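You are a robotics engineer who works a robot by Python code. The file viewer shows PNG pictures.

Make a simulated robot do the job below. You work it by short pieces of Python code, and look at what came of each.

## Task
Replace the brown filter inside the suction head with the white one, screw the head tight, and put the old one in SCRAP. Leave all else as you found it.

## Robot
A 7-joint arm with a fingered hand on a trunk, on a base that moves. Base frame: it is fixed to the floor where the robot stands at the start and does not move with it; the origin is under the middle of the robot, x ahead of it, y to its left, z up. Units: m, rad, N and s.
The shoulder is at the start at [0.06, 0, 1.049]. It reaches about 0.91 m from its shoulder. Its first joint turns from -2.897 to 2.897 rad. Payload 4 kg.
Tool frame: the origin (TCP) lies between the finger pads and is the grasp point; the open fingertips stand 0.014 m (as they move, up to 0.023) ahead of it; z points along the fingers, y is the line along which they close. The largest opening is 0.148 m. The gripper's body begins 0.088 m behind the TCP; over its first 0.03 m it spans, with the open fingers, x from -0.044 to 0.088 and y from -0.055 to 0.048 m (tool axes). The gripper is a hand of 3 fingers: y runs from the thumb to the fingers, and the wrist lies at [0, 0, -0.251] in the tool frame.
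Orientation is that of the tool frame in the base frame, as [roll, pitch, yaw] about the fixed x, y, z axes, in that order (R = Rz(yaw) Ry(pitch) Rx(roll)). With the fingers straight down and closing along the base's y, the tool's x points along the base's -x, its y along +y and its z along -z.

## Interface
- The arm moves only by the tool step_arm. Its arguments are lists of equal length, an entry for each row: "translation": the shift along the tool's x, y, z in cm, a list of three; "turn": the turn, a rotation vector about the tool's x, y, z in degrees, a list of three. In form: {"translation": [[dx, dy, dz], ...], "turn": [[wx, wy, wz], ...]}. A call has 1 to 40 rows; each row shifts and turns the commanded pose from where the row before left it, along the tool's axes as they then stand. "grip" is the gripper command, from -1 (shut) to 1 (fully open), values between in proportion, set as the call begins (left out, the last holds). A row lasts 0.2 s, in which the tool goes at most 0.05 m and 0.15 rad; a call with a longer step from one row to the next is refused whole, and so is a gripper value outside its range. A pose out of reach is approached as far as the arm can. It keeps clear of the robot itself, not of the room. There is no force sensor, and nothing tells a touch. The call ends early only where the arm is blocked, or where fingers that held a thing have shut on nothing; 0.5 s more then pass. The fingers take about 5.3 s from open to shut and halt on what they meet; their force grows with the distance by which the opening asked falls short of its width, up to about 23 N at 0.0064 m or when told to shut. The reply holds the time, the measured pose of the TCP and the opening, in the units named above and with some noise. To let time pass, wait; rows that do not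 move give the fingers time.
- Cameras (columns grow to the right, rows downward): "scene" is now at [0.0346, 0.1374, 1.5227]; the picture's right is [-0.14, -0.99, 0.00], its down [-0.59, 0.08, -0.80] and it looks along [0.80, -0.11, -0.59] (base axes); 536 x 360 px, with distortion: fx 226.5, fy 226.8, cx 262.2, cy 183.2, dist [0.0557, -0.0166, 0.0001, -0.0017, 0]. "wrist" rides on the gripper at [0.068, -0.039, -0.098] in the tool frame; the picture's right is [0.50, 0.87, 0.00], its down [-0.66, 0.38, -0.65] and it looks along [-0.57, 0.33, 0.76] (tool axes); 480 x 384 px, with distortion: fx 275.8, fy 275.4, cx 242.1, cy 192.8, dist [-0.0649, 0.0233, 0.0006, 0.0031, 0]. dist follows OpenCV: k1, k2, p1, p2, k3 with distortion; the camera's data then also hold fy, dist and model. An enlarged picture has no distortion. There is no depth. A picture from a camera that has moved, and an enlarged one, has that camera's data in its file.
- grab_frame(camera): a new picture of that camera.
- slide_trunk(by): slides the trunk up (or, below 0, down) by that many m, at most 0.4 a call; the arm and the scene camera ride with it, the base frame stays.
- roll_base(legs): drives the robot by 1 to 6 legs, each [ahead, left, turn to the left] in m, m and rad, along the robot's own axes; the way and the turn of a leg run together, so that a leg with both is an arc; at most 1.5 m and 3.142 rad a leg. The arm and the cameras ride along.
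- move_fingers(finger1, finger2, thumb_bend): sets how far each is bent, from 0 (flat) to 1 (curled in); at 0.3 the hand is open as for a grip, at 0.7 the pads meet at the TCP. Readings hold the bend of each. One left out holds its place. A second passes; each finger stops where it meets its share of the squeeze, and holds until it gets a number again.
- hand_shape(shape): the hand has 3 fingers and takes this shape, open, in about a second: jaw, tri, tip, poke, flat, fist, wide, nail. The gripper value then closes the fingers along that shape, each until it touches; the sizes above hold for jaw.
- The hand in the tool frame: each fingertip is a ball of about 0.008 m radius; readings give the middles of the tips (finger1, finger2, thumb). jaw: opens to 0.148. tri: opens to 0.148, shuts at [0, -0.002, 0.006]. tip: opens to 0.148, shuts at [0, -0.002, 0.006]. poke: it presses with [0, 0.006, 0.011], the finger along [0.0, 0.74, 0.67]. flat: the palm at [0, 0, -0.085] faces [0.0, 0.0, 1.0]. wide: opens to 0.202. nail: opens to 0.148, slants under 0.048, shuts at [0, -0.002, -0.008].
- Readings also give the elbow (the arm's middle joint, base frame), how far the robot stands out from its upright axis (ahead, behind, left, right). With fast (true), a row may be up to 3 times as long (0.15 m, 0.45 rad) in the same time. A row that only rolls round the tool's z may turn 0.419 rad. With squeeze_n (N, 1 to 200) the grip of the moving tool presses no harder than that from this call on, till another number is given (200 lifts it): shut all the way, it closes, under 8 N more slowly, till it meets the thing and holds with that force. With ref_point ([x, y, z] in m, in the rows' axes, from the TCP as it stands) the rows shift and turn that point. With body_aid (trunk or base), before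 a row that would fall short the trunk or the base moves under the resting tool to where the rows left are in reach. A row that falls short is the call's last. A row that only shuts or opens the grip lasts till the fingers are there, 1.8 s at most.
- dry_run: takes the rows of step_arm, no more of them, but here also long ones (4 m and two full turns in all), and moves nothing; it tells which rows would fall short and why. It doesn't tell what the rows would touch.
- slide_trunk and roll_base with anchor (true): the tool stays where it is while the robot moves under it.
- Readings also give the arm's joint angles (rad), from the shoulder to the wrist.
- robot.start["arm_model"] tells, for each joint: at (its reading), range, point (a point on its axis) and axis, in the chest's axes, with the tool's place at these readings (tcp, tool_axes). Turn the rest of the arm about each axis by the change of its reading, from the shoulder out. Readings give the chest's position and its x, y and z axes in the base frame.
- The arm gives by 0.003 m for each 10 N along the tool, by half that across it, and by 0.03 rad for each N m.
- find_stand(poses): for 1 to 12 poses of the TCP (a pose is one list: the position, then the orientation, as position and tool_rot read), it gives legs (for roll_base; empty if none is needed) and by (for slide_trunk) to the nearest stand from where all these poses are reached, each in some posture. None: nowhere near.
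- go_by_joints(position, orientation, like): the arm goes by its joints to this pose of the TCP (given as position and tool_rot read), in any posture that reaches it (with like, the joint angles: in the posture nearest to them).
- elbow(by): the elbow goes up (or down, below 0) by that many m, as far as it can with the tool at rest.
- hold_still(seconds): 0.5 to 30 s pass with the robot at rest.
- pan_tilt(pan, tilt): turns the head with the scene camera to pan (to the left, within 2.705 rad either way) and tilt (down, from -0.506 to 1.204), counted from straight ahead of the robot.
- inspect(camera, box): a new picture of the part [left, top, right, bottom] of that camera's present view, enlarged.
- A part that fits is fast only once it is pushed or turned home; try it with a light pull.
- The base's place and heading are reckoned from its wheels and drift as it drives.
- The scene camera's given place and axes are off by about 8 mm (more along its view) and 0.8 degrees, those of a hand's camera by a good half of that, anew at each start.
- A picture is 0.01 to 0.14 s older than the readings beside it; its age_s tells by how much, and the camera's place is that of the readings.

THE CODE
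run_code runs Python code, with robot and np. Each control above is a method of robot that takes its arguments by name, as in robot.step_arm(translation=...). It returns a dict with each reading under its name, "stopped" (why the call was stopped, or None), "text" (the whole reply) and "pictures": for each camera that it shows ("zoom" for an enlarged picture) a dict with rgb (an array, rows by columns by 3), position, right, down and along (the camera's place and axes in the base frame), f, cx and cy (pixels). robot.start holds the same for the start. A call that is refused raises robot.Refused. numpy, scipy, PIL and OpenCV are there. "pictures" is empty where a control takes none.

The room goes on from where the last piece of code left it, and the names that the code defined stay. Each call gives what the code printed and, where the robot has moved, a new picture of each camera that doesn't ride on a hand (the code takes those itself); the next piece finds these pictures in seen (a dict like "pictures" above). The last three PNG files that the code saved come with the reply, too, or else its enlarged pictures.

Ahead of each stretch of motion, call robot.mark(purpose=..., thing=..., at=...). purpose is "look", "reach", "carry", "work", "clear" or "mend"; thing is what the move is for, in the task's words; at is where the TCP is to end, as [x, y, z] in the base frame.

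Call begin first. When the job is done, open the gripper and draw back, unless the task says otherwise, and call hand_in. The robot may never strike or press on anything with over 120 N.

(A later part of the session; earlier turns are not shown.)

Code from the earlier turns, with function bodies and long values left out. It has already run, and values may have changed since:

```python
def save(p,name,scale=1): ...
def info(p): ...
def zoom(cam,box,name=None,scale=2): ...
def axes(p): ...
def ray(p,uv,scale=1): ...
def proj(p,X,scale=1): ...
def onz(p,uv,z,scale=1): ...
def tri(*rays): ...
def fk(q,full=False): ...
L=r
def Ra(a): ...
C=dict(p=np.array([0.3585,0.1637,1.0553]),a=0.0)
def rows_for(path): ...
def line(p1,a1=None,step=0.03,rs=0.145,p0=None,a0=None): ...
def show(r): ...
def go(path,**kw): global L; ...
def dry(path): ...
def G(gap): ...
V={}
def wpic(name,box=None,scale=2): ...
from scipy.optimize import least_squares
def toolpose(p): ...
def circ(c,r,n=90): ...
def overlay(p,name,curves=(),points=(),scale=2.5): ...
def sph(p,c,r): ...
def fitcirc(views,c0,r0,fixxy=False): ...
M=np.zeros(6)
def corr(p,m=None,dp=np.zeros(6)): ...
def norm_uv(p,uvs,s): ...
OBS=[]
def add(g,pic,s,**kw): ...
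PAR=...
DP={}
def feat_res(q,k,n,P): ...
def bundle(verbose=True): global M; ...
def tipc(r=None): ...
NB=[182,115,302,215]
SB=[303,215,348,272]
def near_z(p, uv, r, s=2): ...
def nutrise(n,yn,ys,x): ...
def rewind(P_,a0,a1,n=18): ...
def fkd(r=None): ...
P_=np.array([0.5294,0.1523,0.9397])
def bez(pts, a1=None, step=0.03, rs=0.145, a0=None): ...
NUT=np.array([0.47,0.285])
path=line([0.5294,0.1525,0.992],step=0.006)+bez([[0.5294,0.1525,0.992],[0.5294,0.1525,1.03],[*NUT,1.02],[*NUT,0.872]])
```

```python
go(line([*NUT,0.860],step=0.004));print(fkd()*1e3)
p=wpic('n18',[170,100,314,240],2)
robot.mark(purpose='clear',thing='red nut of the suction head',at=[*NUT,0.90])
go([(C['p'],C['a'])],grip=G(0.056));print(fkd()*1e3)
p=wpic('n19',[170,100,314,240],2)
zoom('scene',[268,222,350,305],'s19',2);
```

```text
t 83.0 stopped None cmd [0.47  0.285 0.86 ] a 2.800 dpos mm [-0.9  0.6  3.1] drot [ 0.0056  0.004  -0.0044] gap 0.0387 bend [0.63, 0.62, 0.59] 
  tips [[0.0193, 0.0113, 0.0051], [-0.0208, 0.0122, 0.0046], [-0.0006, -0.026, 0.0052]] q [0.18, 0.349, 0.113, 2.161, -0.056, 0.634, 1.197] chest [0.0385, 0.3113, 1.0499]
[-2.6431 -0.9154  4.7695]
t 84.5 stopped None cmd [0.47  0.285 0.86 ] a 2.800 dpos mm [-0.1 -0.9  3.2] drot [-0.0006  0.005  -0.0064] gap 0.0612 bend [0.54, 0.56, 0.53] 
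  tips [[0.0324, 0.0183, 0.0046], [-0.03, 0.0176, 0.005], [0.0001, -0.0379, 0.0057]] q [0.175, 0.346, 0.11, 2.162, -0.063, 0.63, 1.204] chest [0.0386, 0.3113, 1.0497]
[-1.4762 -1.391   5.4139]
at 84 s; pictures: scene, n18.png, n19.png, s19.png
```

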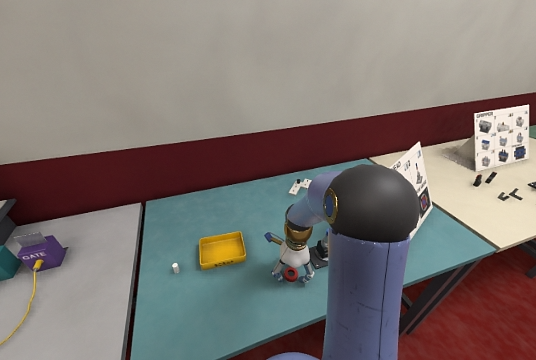

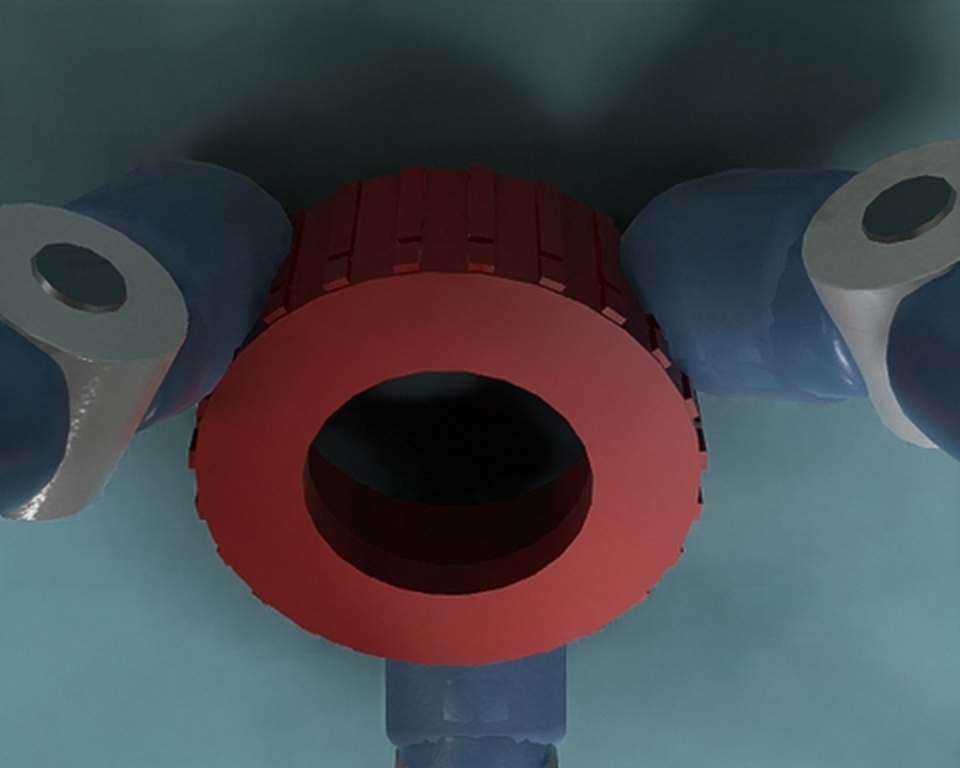

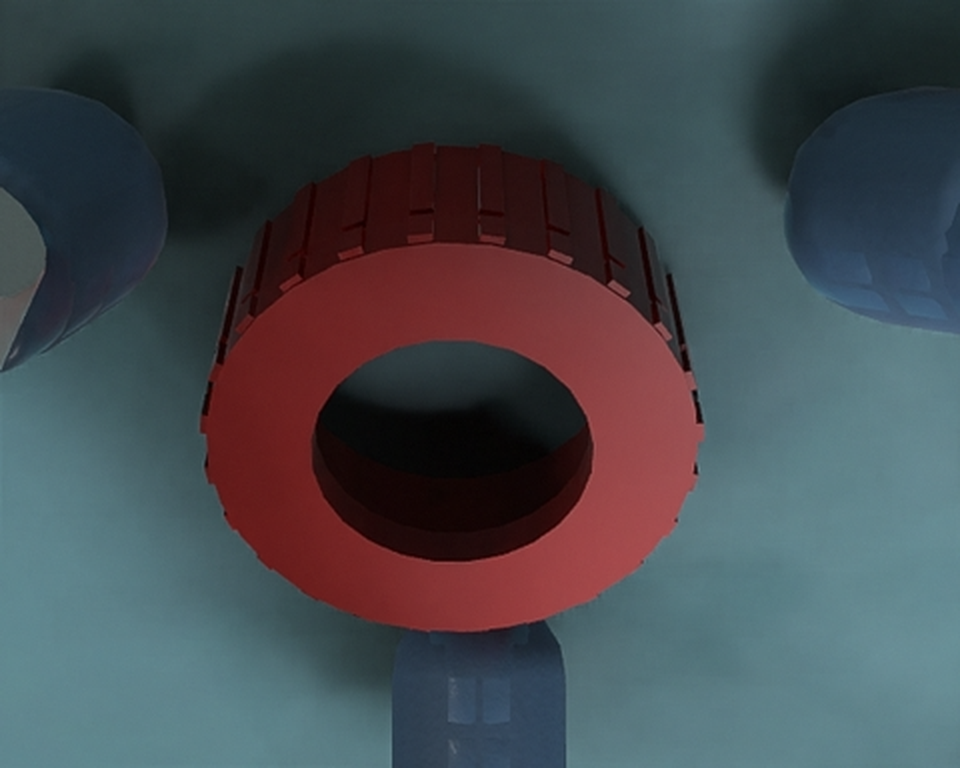

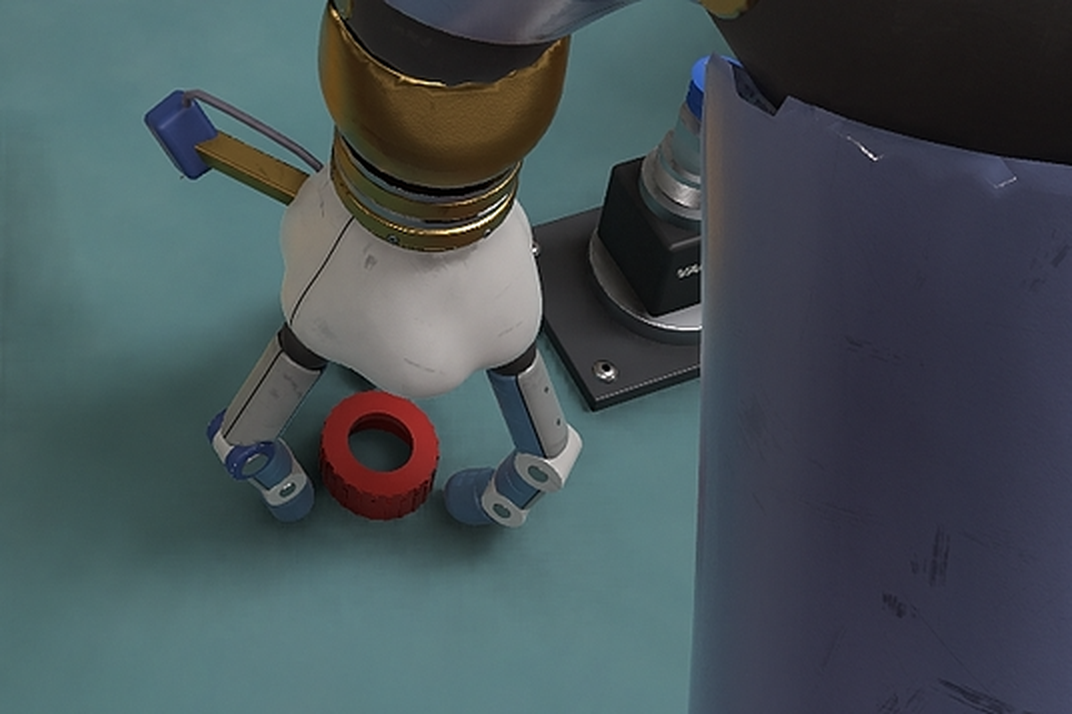

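```python
import inspect as _i
def bundle(verbose=True):
    global M
    gs=sorted({o[0] for o in OBS});ks=list(PAR)
    def res(x):
        P=dict(zip(ks,x));m=x[len(ks):len(ks)+6];dp=dict(zip(gs,x[len(ks)+6:].reshape(-1,6)))
        out=[m/np.array([.003,.003,.005,.008,.008,.008]),(x[:len(ks)]-x0[:len(ks)])/0.1,[(P['zt']-0.8503)/0.0005]]
        for g in gs: out.append(dp[g]/(np.array([.005,.005,.0005,.0015,.0015,.005]) if g=='v0' else np.array([.0007,.0007,.001]+[.002,.002,.005])))
        for g,p,k,n in OBS: out.append(feat_res(corr(p,m,dp[g]),k,n,P))
        return np.concatenate(out)
    x0=np.r_[[PAR[k] for k in ks],M,np.concatenate([DP.get(g,np.zeros(6)) for g in gs])]
    s=least_squares(res,x0,x_scale=1e-3,loss='soft_l1');sd=np.sqrt(np.diag(np.linalg.inv(s.jac.T@s.jac)))
    for i,k in enumerate(ks): PAR[k]=s.x[i]
    M=s.x[len(ks):len(ks)+6];DP.update(zip(gs,s.x[len(ks)+6:].reshape(-1,6)))
    if verbose:
        print(', '.join('%s %.4f(%.1f)'%(k,PAR[k],sd[i]*1e3) for i,k in enumerate(ks)));print('M',M,sd[len(ks):len(ks)+6],'rms',np.sqrt(np.mean(s.fun**2)))
        for g in gs: print(g,np.round(DP[g]*1e3,1))
bundle()
H=np.array([0.5295,0.1524])
robot.mark(purpose='reach',thing='cup stem of the suction head',at=[*H,0.953])
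path=bez([C['p'],[*NUT,1.0],[*NUT,1.06],[*H,1.06],[*H,1.06],[*H,0.953]],step=0.03)
print(np.array([q[0] for q in path]))
```

```text
hx 0.5293(0.4), hy 0.1525(0.3), yaw 0.2023(4.8), zp 0.8573(0.7), zt 0.8502(0.5), zs 0.8605(0.7), ca 0.0398(0.2), cb 0.0548(0.3), sa 0.0302(0.1), sb 0.0453(0.2), nut_z 0.9388(0.8), nut_r 0.0213(0.1), nutb_z 0.9221(0.7), stem_z 0.9551(0.8), stem_r 0.0116(0.1), cup_z 0.9770(0.8), cup_r 0.0112(0.1)
M [-0.0002  0.0016 -0.0055  0.0029  0.0053  0.0005] [0.0006 0.0007 0.0013 0.0016 0.0032 0.0037] rms 0.623758238197166
v0 [ 2.5  1.5 -0.2 -0.4 -0.5 -1.5]
v1 [-0.   0.2  0.2  0.1 -0.3 -1.5]
v16 [ 0.5 -1.3 -2.1 -0.9 -1.   3.2]
v2 [-0.1  0.5  1.2 -0.3 -0.3 -0.2]
v3 [-0.2  0.2  0.5  1.2  1.  -2.9]
v5 [ 0.   0.4  0.4  0.3 -0.8  3.9]
v6 [-0.7 -0.1  0.1 -0.4  1.7 -3. ]
v7 [ 1.  -0.4 -1.6 -3.   1.6  2.7]
v8 [-0.2 -0.1  1.3  2.   0.   1.1]
[[0.47   0.285  0.8715]
 [0.4701 0.2848 0.8944]
 [0.4705 0.2838 0.9231]
 [0.4718 0.2809 0.9516]
 [0.4747 0.2746 0.9794]
 [0.4798 0.2631 1.005 ]
 [0.4878 0.2453 1.0259]
 [0.4981 0.2224 1.0396]
 [0.5095 0.1969 1.045 ]
 [0.5208 0.1718 1.0384]
 [0.5275 0.1568 1.0157]
 [0.5293 0.1529 0.9874]
 [0.5295 0.1524 0.9645]
 [0.5295 0.1524 0.953 ]]
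at 84 s; pictures: none, as the robot has not moved
```

```python
go(path,grip=G(0.05));print(fkd()*1e3)
p=wpic('m1',[152,80,332,240],2.5)
overlay(corr(p),'o1',[circ([PAR['hx'],PAR['hy'],PAR['stem_z']],PAR['stem_r']),circ([PAR['hx'],PAR['hy'],PAR['cup_z']],PAR['cup_r']),circ([PAR['hx'],PAR['hy'],0.9345],0.014),circ([PAR['hx'],PAR['hy'],0.92],0.015)])
zoom('scene',SB,'s20',2);
```

```text
t 85.4 stopped stopped in row 3: the held thing left the tool; the commanded pose is now the measured one cmd [0.5295 0.1524 0.953 ] a 2.800 dpos mm [-61.5 129.6 -61.5] drot [-0.0006  0.003  -0.0064] gap 0.052 bend [0.56, 0.56, 0.56] 
  tips [[0.0304, 0.0172, 0.0061], [-0.0299, 0.0172, 0.0061], [-0.0005, -0.0329, 0.0063]] q [0.18, 0.283, 0.112, 2.147, -0.049, 0.712, 1.187] chest [0.041, 0.311, 1.0484]
clock: 85.4
position: [0.468, 0.282, 0.8915]
tool_rot: [3.141, -0.003, 0.35]
finger_gap: 0.052
shape: jaw
bend: [0.56, 0.56, 0.56]
fingertips: [[0.0304, 0.0172, 0.0061], [-0.0299, 0.0172, 0.0061], [-0.0005, -0.0329, 0.0063]]
joint angles: [0.18, 0.283, 0.112, 2.147, -0.049, 0.712, 1.187]
elbow: [0.2262, 0.2915, 1.3629]
joints allow a turn about the tool's z of: [2.793, -5.061]
trunk travel left (down, up): [-0.484, 0.106]
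robot x, y, heading: [0.0437, 0.3108, 0.002]
stands out: [0.503, 0.306, 0.325, 0.293]
chest position: [0.041, 0.311, 1.0484]
chest axes: [[1.0, 0.0028, -0.0002], [-0.0028, 1.0, -0.0001], [0.0002, 0.0001, 1.0]]
head pan, tilt: [-0.143, 0.637]
stopped in row 3: the held thing left the tool; the commanded pose is now the measured one
[-61.5012 130.0413 -62.7263]
at 85 s; pictures: scene, m1.png, o1.png, s20.png
```

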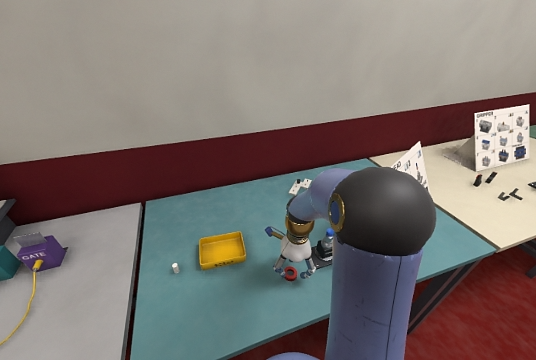

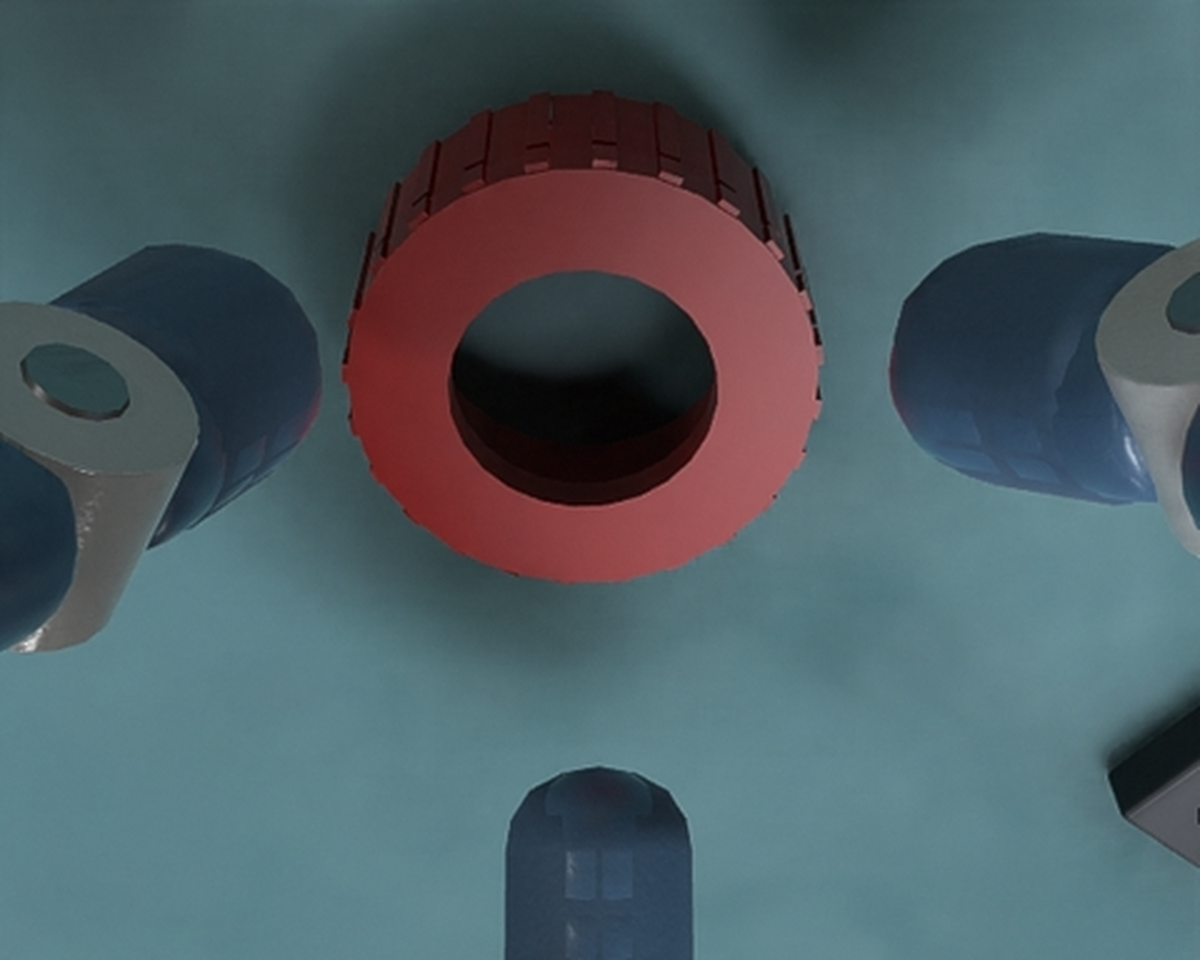

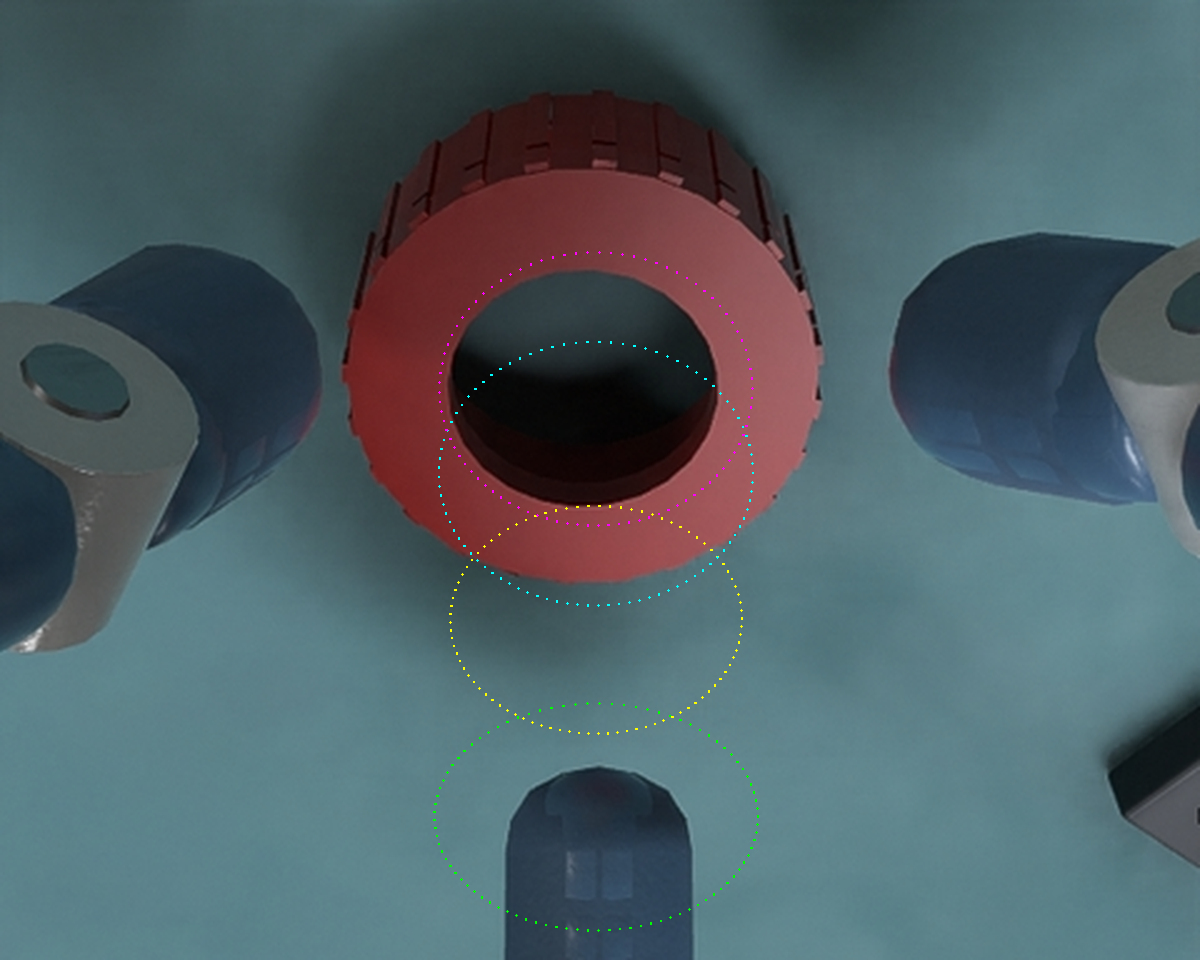

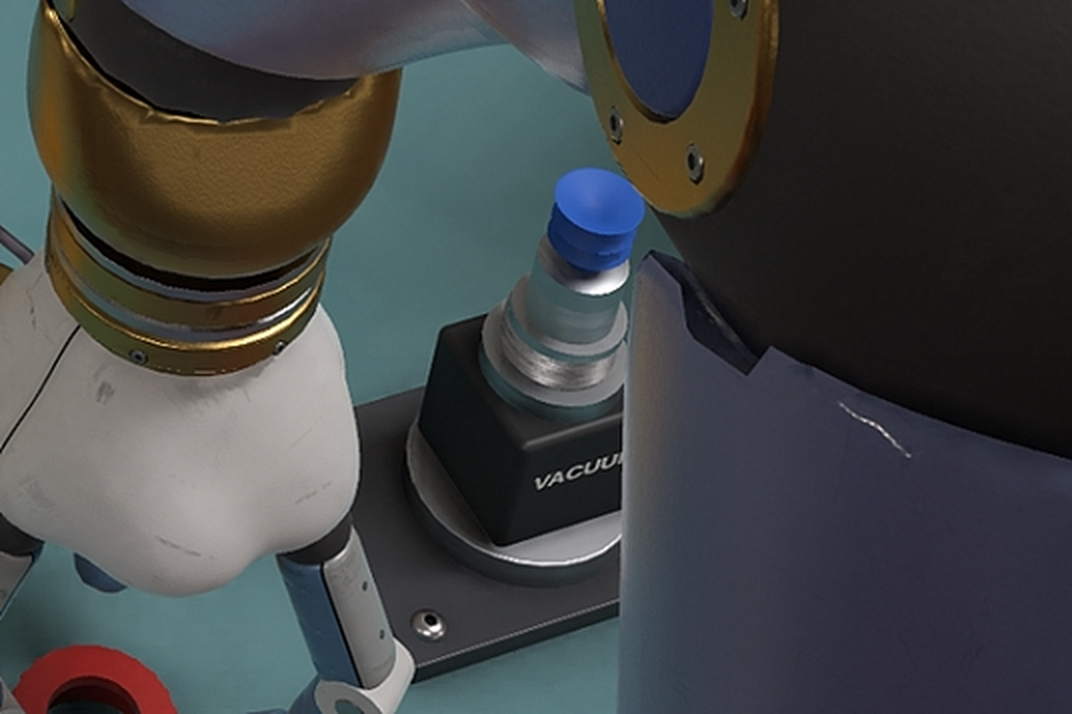

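```python
C['p']=np.array([0.4685,0.2822,0.8908]);C['a']=2.794
V['m1']['cp']=C['p'].copy();V['m1']['ca']=C['a'];V['nut_tab']=V['m1']
path=bez([C['p'],[*NUT,1.0],[*NUT,1.06],[*H,1.06],[*H,1.06],[*H,0.953]],step=0.03)
go(path);print(fkd()*1e3)
p=wpic('m2',[120,0,370,290],2.5)
overlay(corr(p),'o1',[circ([PAR['hx'],PAR['hy'],PAR['stem_z']],PAR['stem_r']),circ([PAR['hx'],PAR['hy'],PAR['cup_z']],PAR['cup_r']),circ([PAR['hx'],PAR['hy'],0.9345],0.014),circ([PAR['hx'],PAR['hy'],0.92],0.015)])
zoom('scene',SB,'s20',2);
```

```text
t 88.4 stopped None cmd [0.5295 0.1524 0.953 ] a 2.794 dpos mm [ 1.4 -0.5  0.2] drot [-0.0016  0.001  -0.0014] gap 0.0508 bend [0.56, 0.56, 0.56] 
  tips [[0.0287, 0.0167, 0.0056], [-0.0287, 0.016, 0.0056], [-0.0005, -0.0329, 0.0063]] q [0.351, 0.401, -0.009, 1.728, 0.003, 1.009, 0.864] chest [0.041, 0.3109, 1.0484]
[ 2.2069 -1.354   0.0988]
at 88 s; pictures: scene, m2.png, o1.png, s20.png
```

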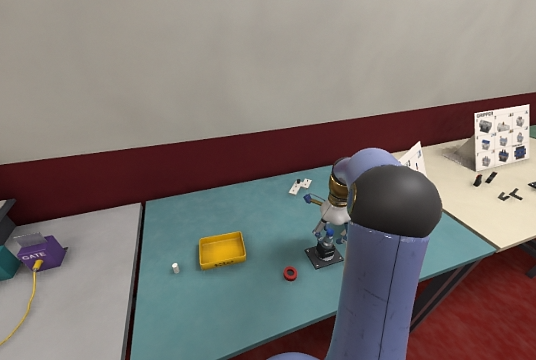

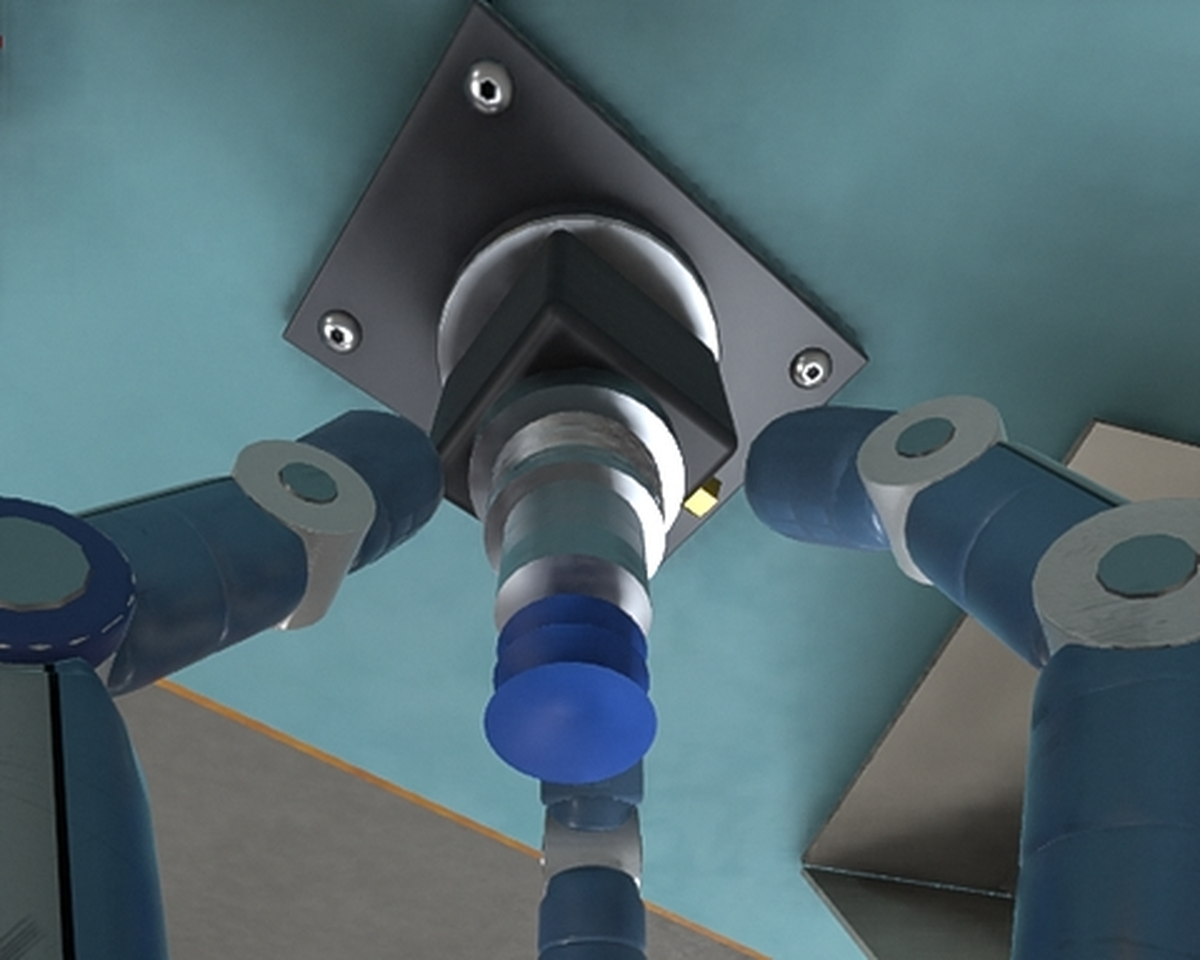

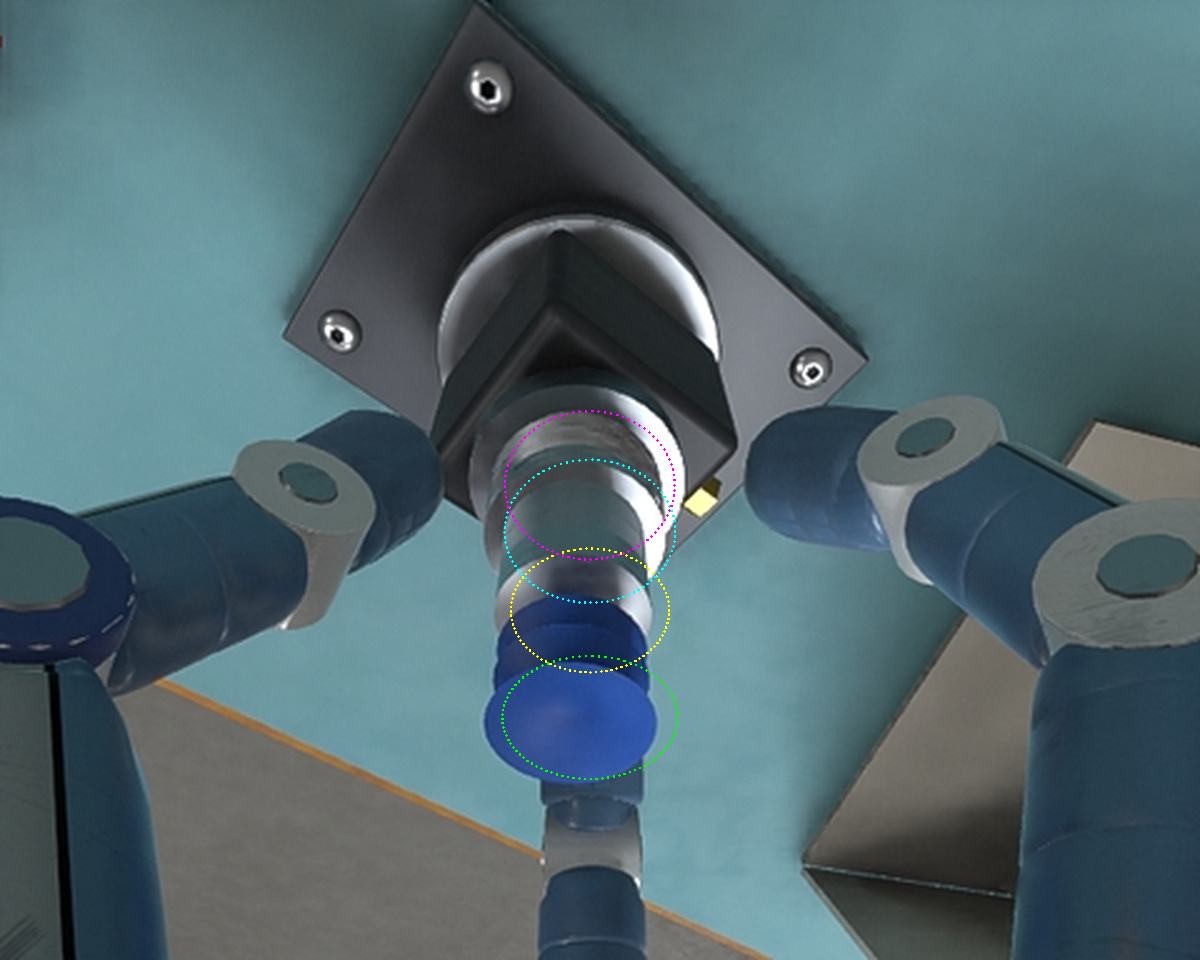

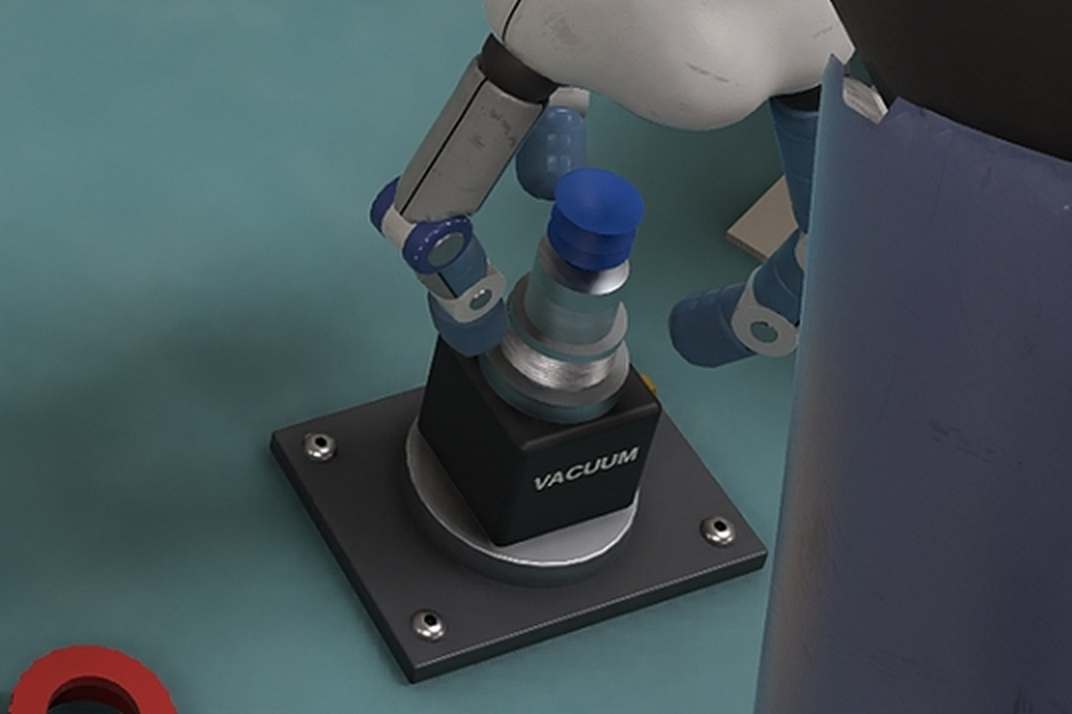

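```python
def pnp(pic,s,sig=(.004,.004,.004,.003,.003,.01),**kw):
    p=V[pic];ob=[(k,norm_uv(p,v,s)) for k,v in kw.items()]
    def res(x):
        q=corr(p,M,x);return np.concatenate([x/np.array(sig)]+[feat_res(q,k,n,PAR) for k,n in ob])
    r=least_squares(res,np.zeros(6),x_scale=1e-3);sd=np.sqrt(np.diag(np.linalg.inv(r.jac.T@r.jac)))
    print(pic,'true-cmd (mm,mrad)',np.round(r.x*1e3,1),'sd',np.round(sd*1e3,1),'rms %.2f'%np.sqrt(np.mean(r.fun**2)));p['dp']=r.x;return r.x
dp=pnp('m2',2.5,sBL=(488,90),sBR=(813,372),sFL=(337,335),cBR=(870,359),cFL=(282,336),stem=[(495,615),(520,571),(574,555),(628,571),(653,615)],cup=[(484,722),(510,679),(571,662),(632,679),(658,722),(632,766),(571,784),(510,766)])
C['p']+=dp[:3]
robot.mark(purpose='reach',thing='cup stem of the suction head',at=[*H,0.953])
P_=np.array([PAR['hx'],PAR['hy'],0.9535])
go([(P_,C['a'])]*7,grip=G(0.015));tipc();print(fkd()*1e3)
p=wpic('m3',[120,0,370,290],2.5)
zoom('scene',SB,'s21',2);
```

```text
m2 true-cmd (mm,mrad) [ 2.2 -1.1 -0.2 -6.1  4.  -2.9] sd [0.1 0.1 0.2 1.2 1.2 1.3] rms 0.71
t 90.1 stopped None cmd [0.5293 0.1525 0.9535] a 2.794 dpos mm [-1.   1.1 -1. ] drot [-0.0016  0.001  -0.0014] gap 0.0208 bend [0.65, 0.66, 0.65] 
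  tips [[0.0152, 0.0087, 0.005], [-0.0141, 0.0091, 0.0053], [0.0003, -0.0159, 0.0048]] q [0.349, 0.391, -0.009, 1.742, 0.003, 1.005, 0.864] chest [0.0409, 0.311, 1.0484]
tip radii mm [17.5 16.8 15.9] mean 16.7 centre tool mm [0.4 0.8] base [ 0.7 -0.6] z [0.005  0.0053 0.0048]
[-0.6862  0.7015  0.0616]
at 90 s; pictures: scene, m3.png, s21.png
```

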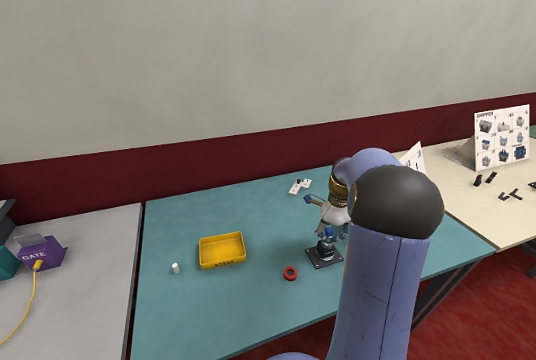

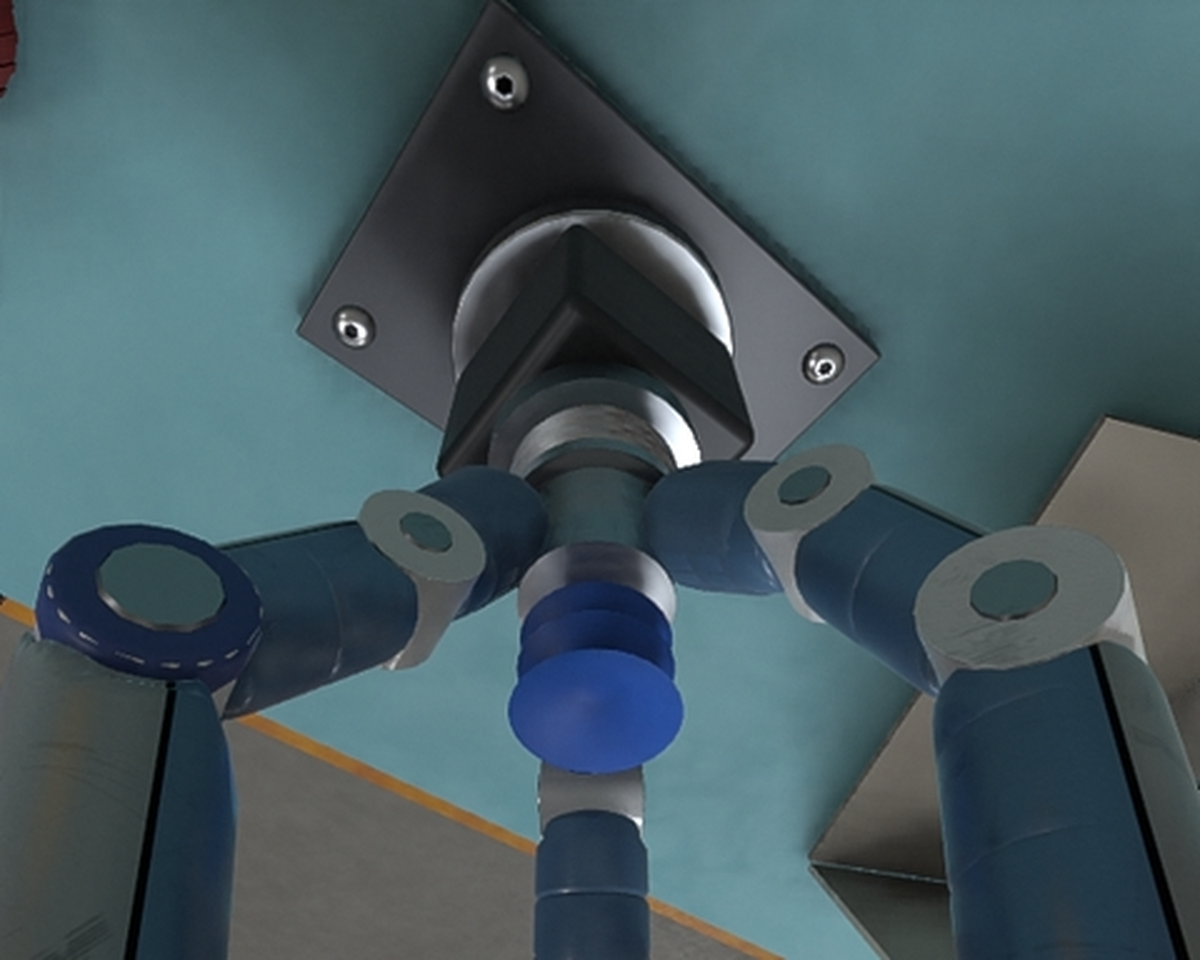

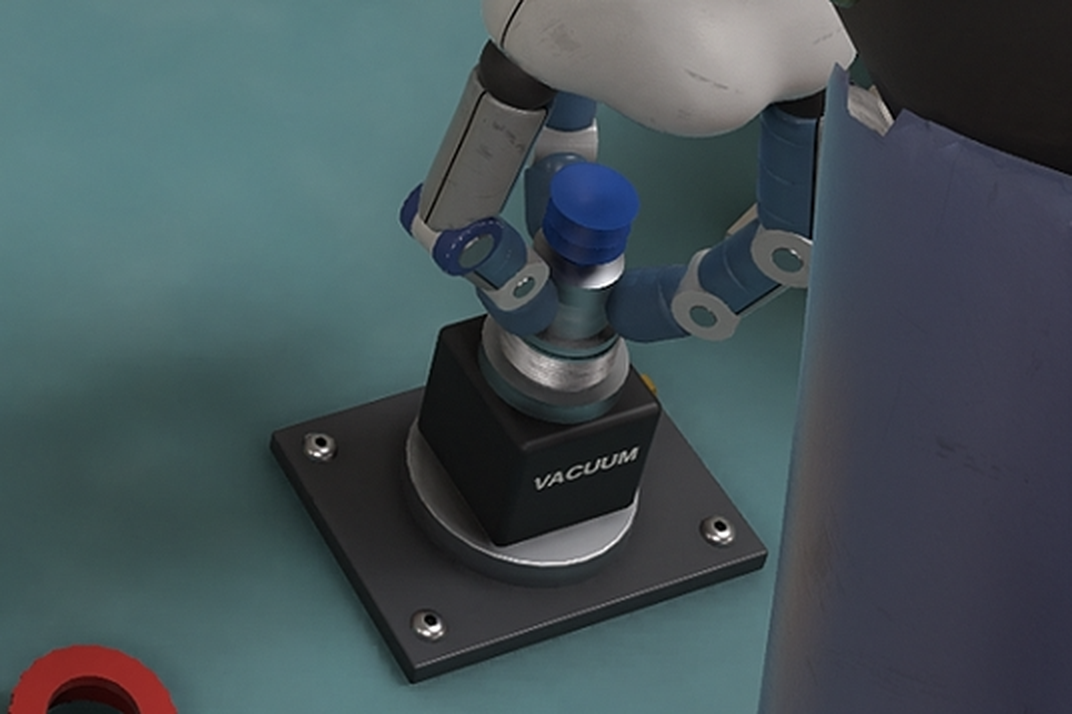

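```python
STEM=np.array([0.565,0.31])
robot.mark(purpose='carry',thing='cup stem of the suction head',at=[*STEM,0.872])
go(line([PAR['hx'],PAR['hy'],0.985],step=0.005));tipc();print(fkd()*1e3)
p=wpic('m4',[120,0,370,290],2.5);p=wpic('m4z',[182,70,302,190],2)
zoom('scene',SB,'s22',2);
```

```text
t 91.9 stopped None cmd [0.5293 0.1525 0.985 ] a 2.794 dpos mm [-1.   0.1  1.5] drot [-0.0016  0.002  -0.0014] gap 0.0211 bend [0.65, 0.66, 0.65] 
  tips [[0.0152, 0.0087, 0.005], [-0.0141, 0.0091, 0.0053], [0.0003, -0.0159, 0.0048]] q [0.347, 0.349, -0.012, 1.696, 0.005, 1.093, 0.864] chest [0.041, 0.311, 1.0484]
tip radii mm [17.5 16.8 15.9] mean 16.7 centre tool mm [0.4 0.8] base [ 0.7 -0.6] z [0.005  0.0053 0.0048]
[-1.7789  1.2686  1.4123]
at 92 s; pictures: scene, m4.png, m4z.png, s22.png
```

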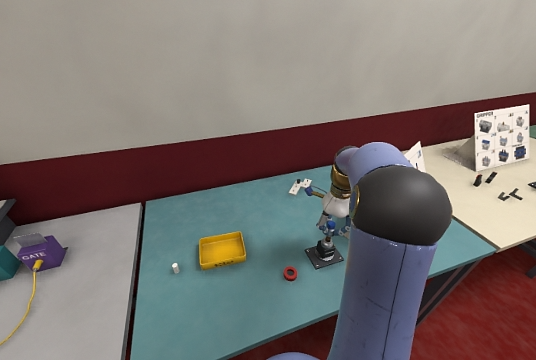

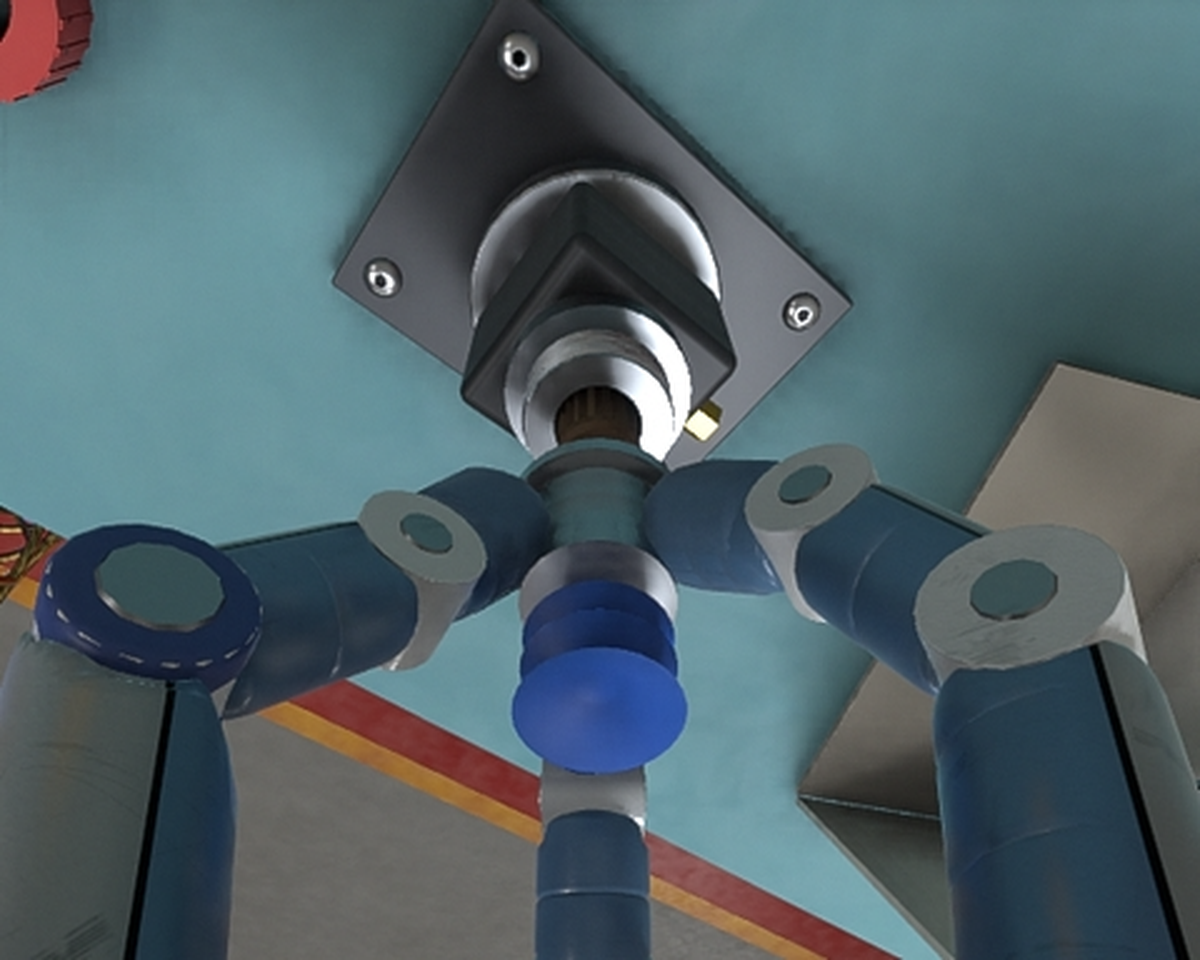

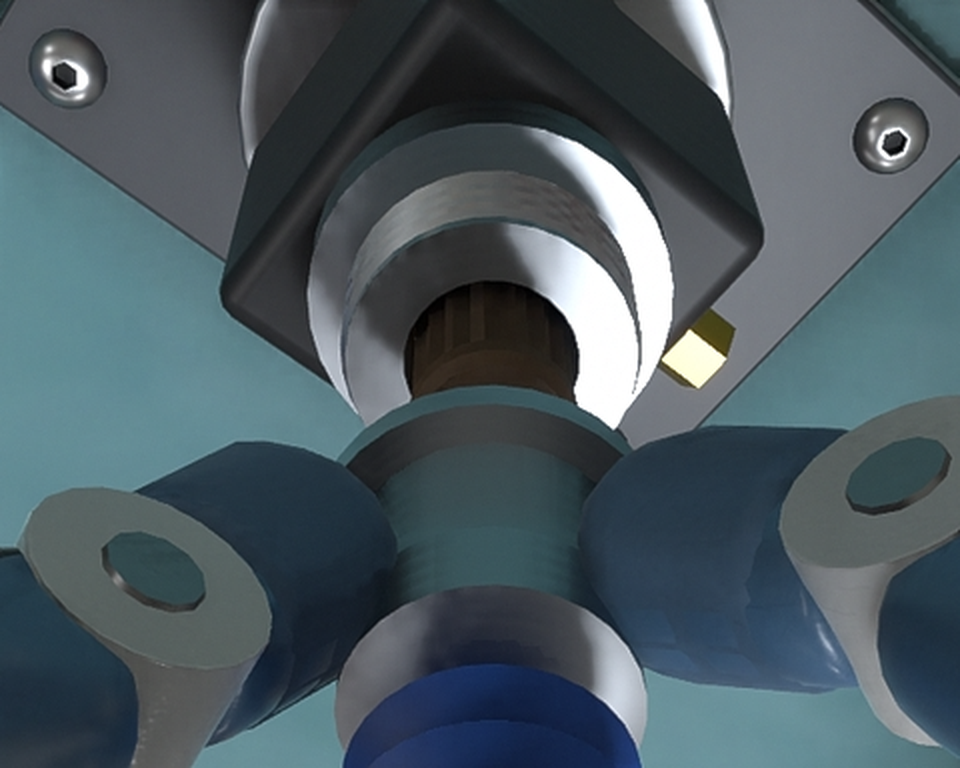

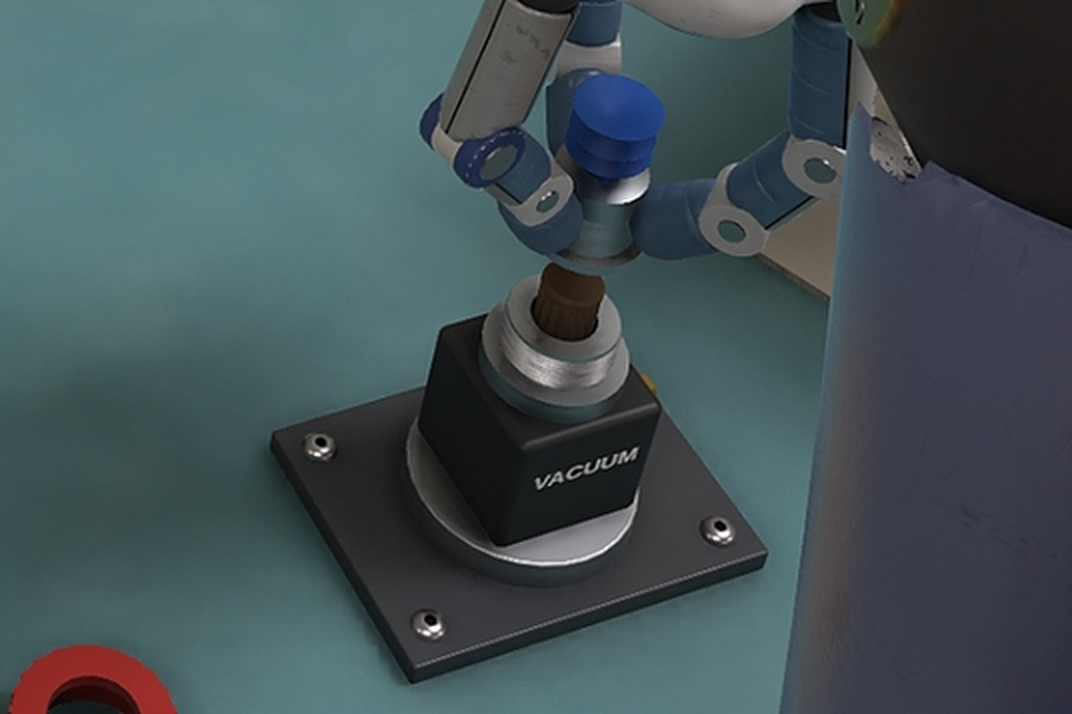

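```python
dp=pnp('m4',2.5,sig=(.001,.001,.001,.004,.004,.01),sBL=(518,58),sBR=(803,314),sFL=(380,280),cBR=(854,304),cFL=(331,283))
q=corr(V['m4z'],M,dp);Hc=np.array([PAR['hx'],PAR['hy']])
print('neck top',fitcirc([(q,[(345,350),(370,277),(425,232),(490,221),(560,236),(615,282),(638,352)],2)],np.r_[Hc,0.932],0.015,True))
print('bore',fitcirc([(q,[(405,360),(420,317),(455,290),(492,282),(530,290),(563,317),(579,360)],2)],np.r_[Hc,0.932],0.009,True))
print('collar top',fitcirc([(q,[(308,290),(335,200),(410,139),(490,122),(570,139),(640,195),(674,290)],2)],np.r_[Hc,0.92],0.02,True))
print('filter top',fitcirc([(q,[(420,385),(450,355),(492,343),(535,355),(568,385)],2)],np.r_[Hc,0.944],0.008,True))
def infit(p,uvs,s,r,dp=np.zeros(6)):
    # centre of a level circle of known radius, relative to the commanded TCP (base axes)
    q=corr(p,M,dp)
    def res(x): return [(np.linalg.norm(onz(q,uv,x[2],s)[:2]-x[:2])-r)*1e3 for uv in uvs]
    z0=p['cp'][2]-0.01;c0=np.mean([onz(q,uv,z0,s) for uv in uvs],0)
    o=least_squares(res,c0,x_scale=1e-3);return o.x-p['cp']-dp[:3],np.round(o.fun,2)
print('cup in hand',infit(V['m4'],[(512,710),(538,665),(600,647),(662,665),(688,710),(662,755),(600,773),(538,755)],2.5,PAR['cup_r']))
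```

```text
m4 true-cmd (mm,mrad) [-1.2  0.1  1.5 -1.3  1.8 -4.6] sd [0.4 0.4 0.3 3.4 3.2 1.5] rms 0.72
neck top (array([0.5293, 0.1525, 0.9314, 0.0146]), array([-0.55, -0.27,  0.02, -0.12,  0.14,  0.34,  0.43]))
bore (array([0.5293, 0.1525, 0.932 , 0.0087]), array([-0.57, -0.41, -0.2 ,  0.05,  0.26,  0.35,  0.51]))
collar top (array([0.5293, 0.1525, 0.9188, 0.0192]), array([-0.57, -0.2 , -0.15, -0.02,  0.15,  0.3 ,  0.49]))
filter top (array([0.5293, 0.1525, 0.9435, 0.008 ]), array([-0.61, -0.24,  0.16,  0.22,  0.47]))
cup in hand (array([0.0018, 0.0005, 0.0243]), array([-0.08,  0.07,  0.05, -0.02, -0.09,  0.06,  0.05, -0.03]))
at 92 s; pictures: none, as the robot has not moved
```

```python
path=bez([C['p'],[0.535,0.18,1.0],[*STEM,1.0],[*STEM,0.882]],step=0.03)+line([*STEM,0.8712],p0=[*STEM,0.882],step=0.004)
go(path);tipc();print(fkd()*1e3)
p=wpic('m5',[120,0,370,290],2.5)
zoom('scene',[255,205,320,285],'s23',2);
```

```text
t 94.8 stopped None cmd [0.565  0.31   0.8712] a 2.794 dpos mm [-2.8  2.3  1. ] drot [-0.0016  0.001  -0.0014] gap 0.0211 bend [0.65, 0.66, 0.65] 
  tips [[0.0152, 0.0087, 0.005], [-0.0141, 0.0091, 0.0053], [0.0003, -0.0159, 0.0048]] q [0.068, 0.536, 0.089, 1.799, -0.065, 0.806, 1.276] chest [0.041, 0.311, 1.0483]
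tip radii mm [17.5 16.8 15.9] mean 16.7 centre tool mm [0.4 0.8] base [ 0.7 -0.6] z [0.005  0.0053 0.0048]
[-1.3429  2.7241  0.5239]
at 95 s; pictures: scene, m5.png, s23.png
```

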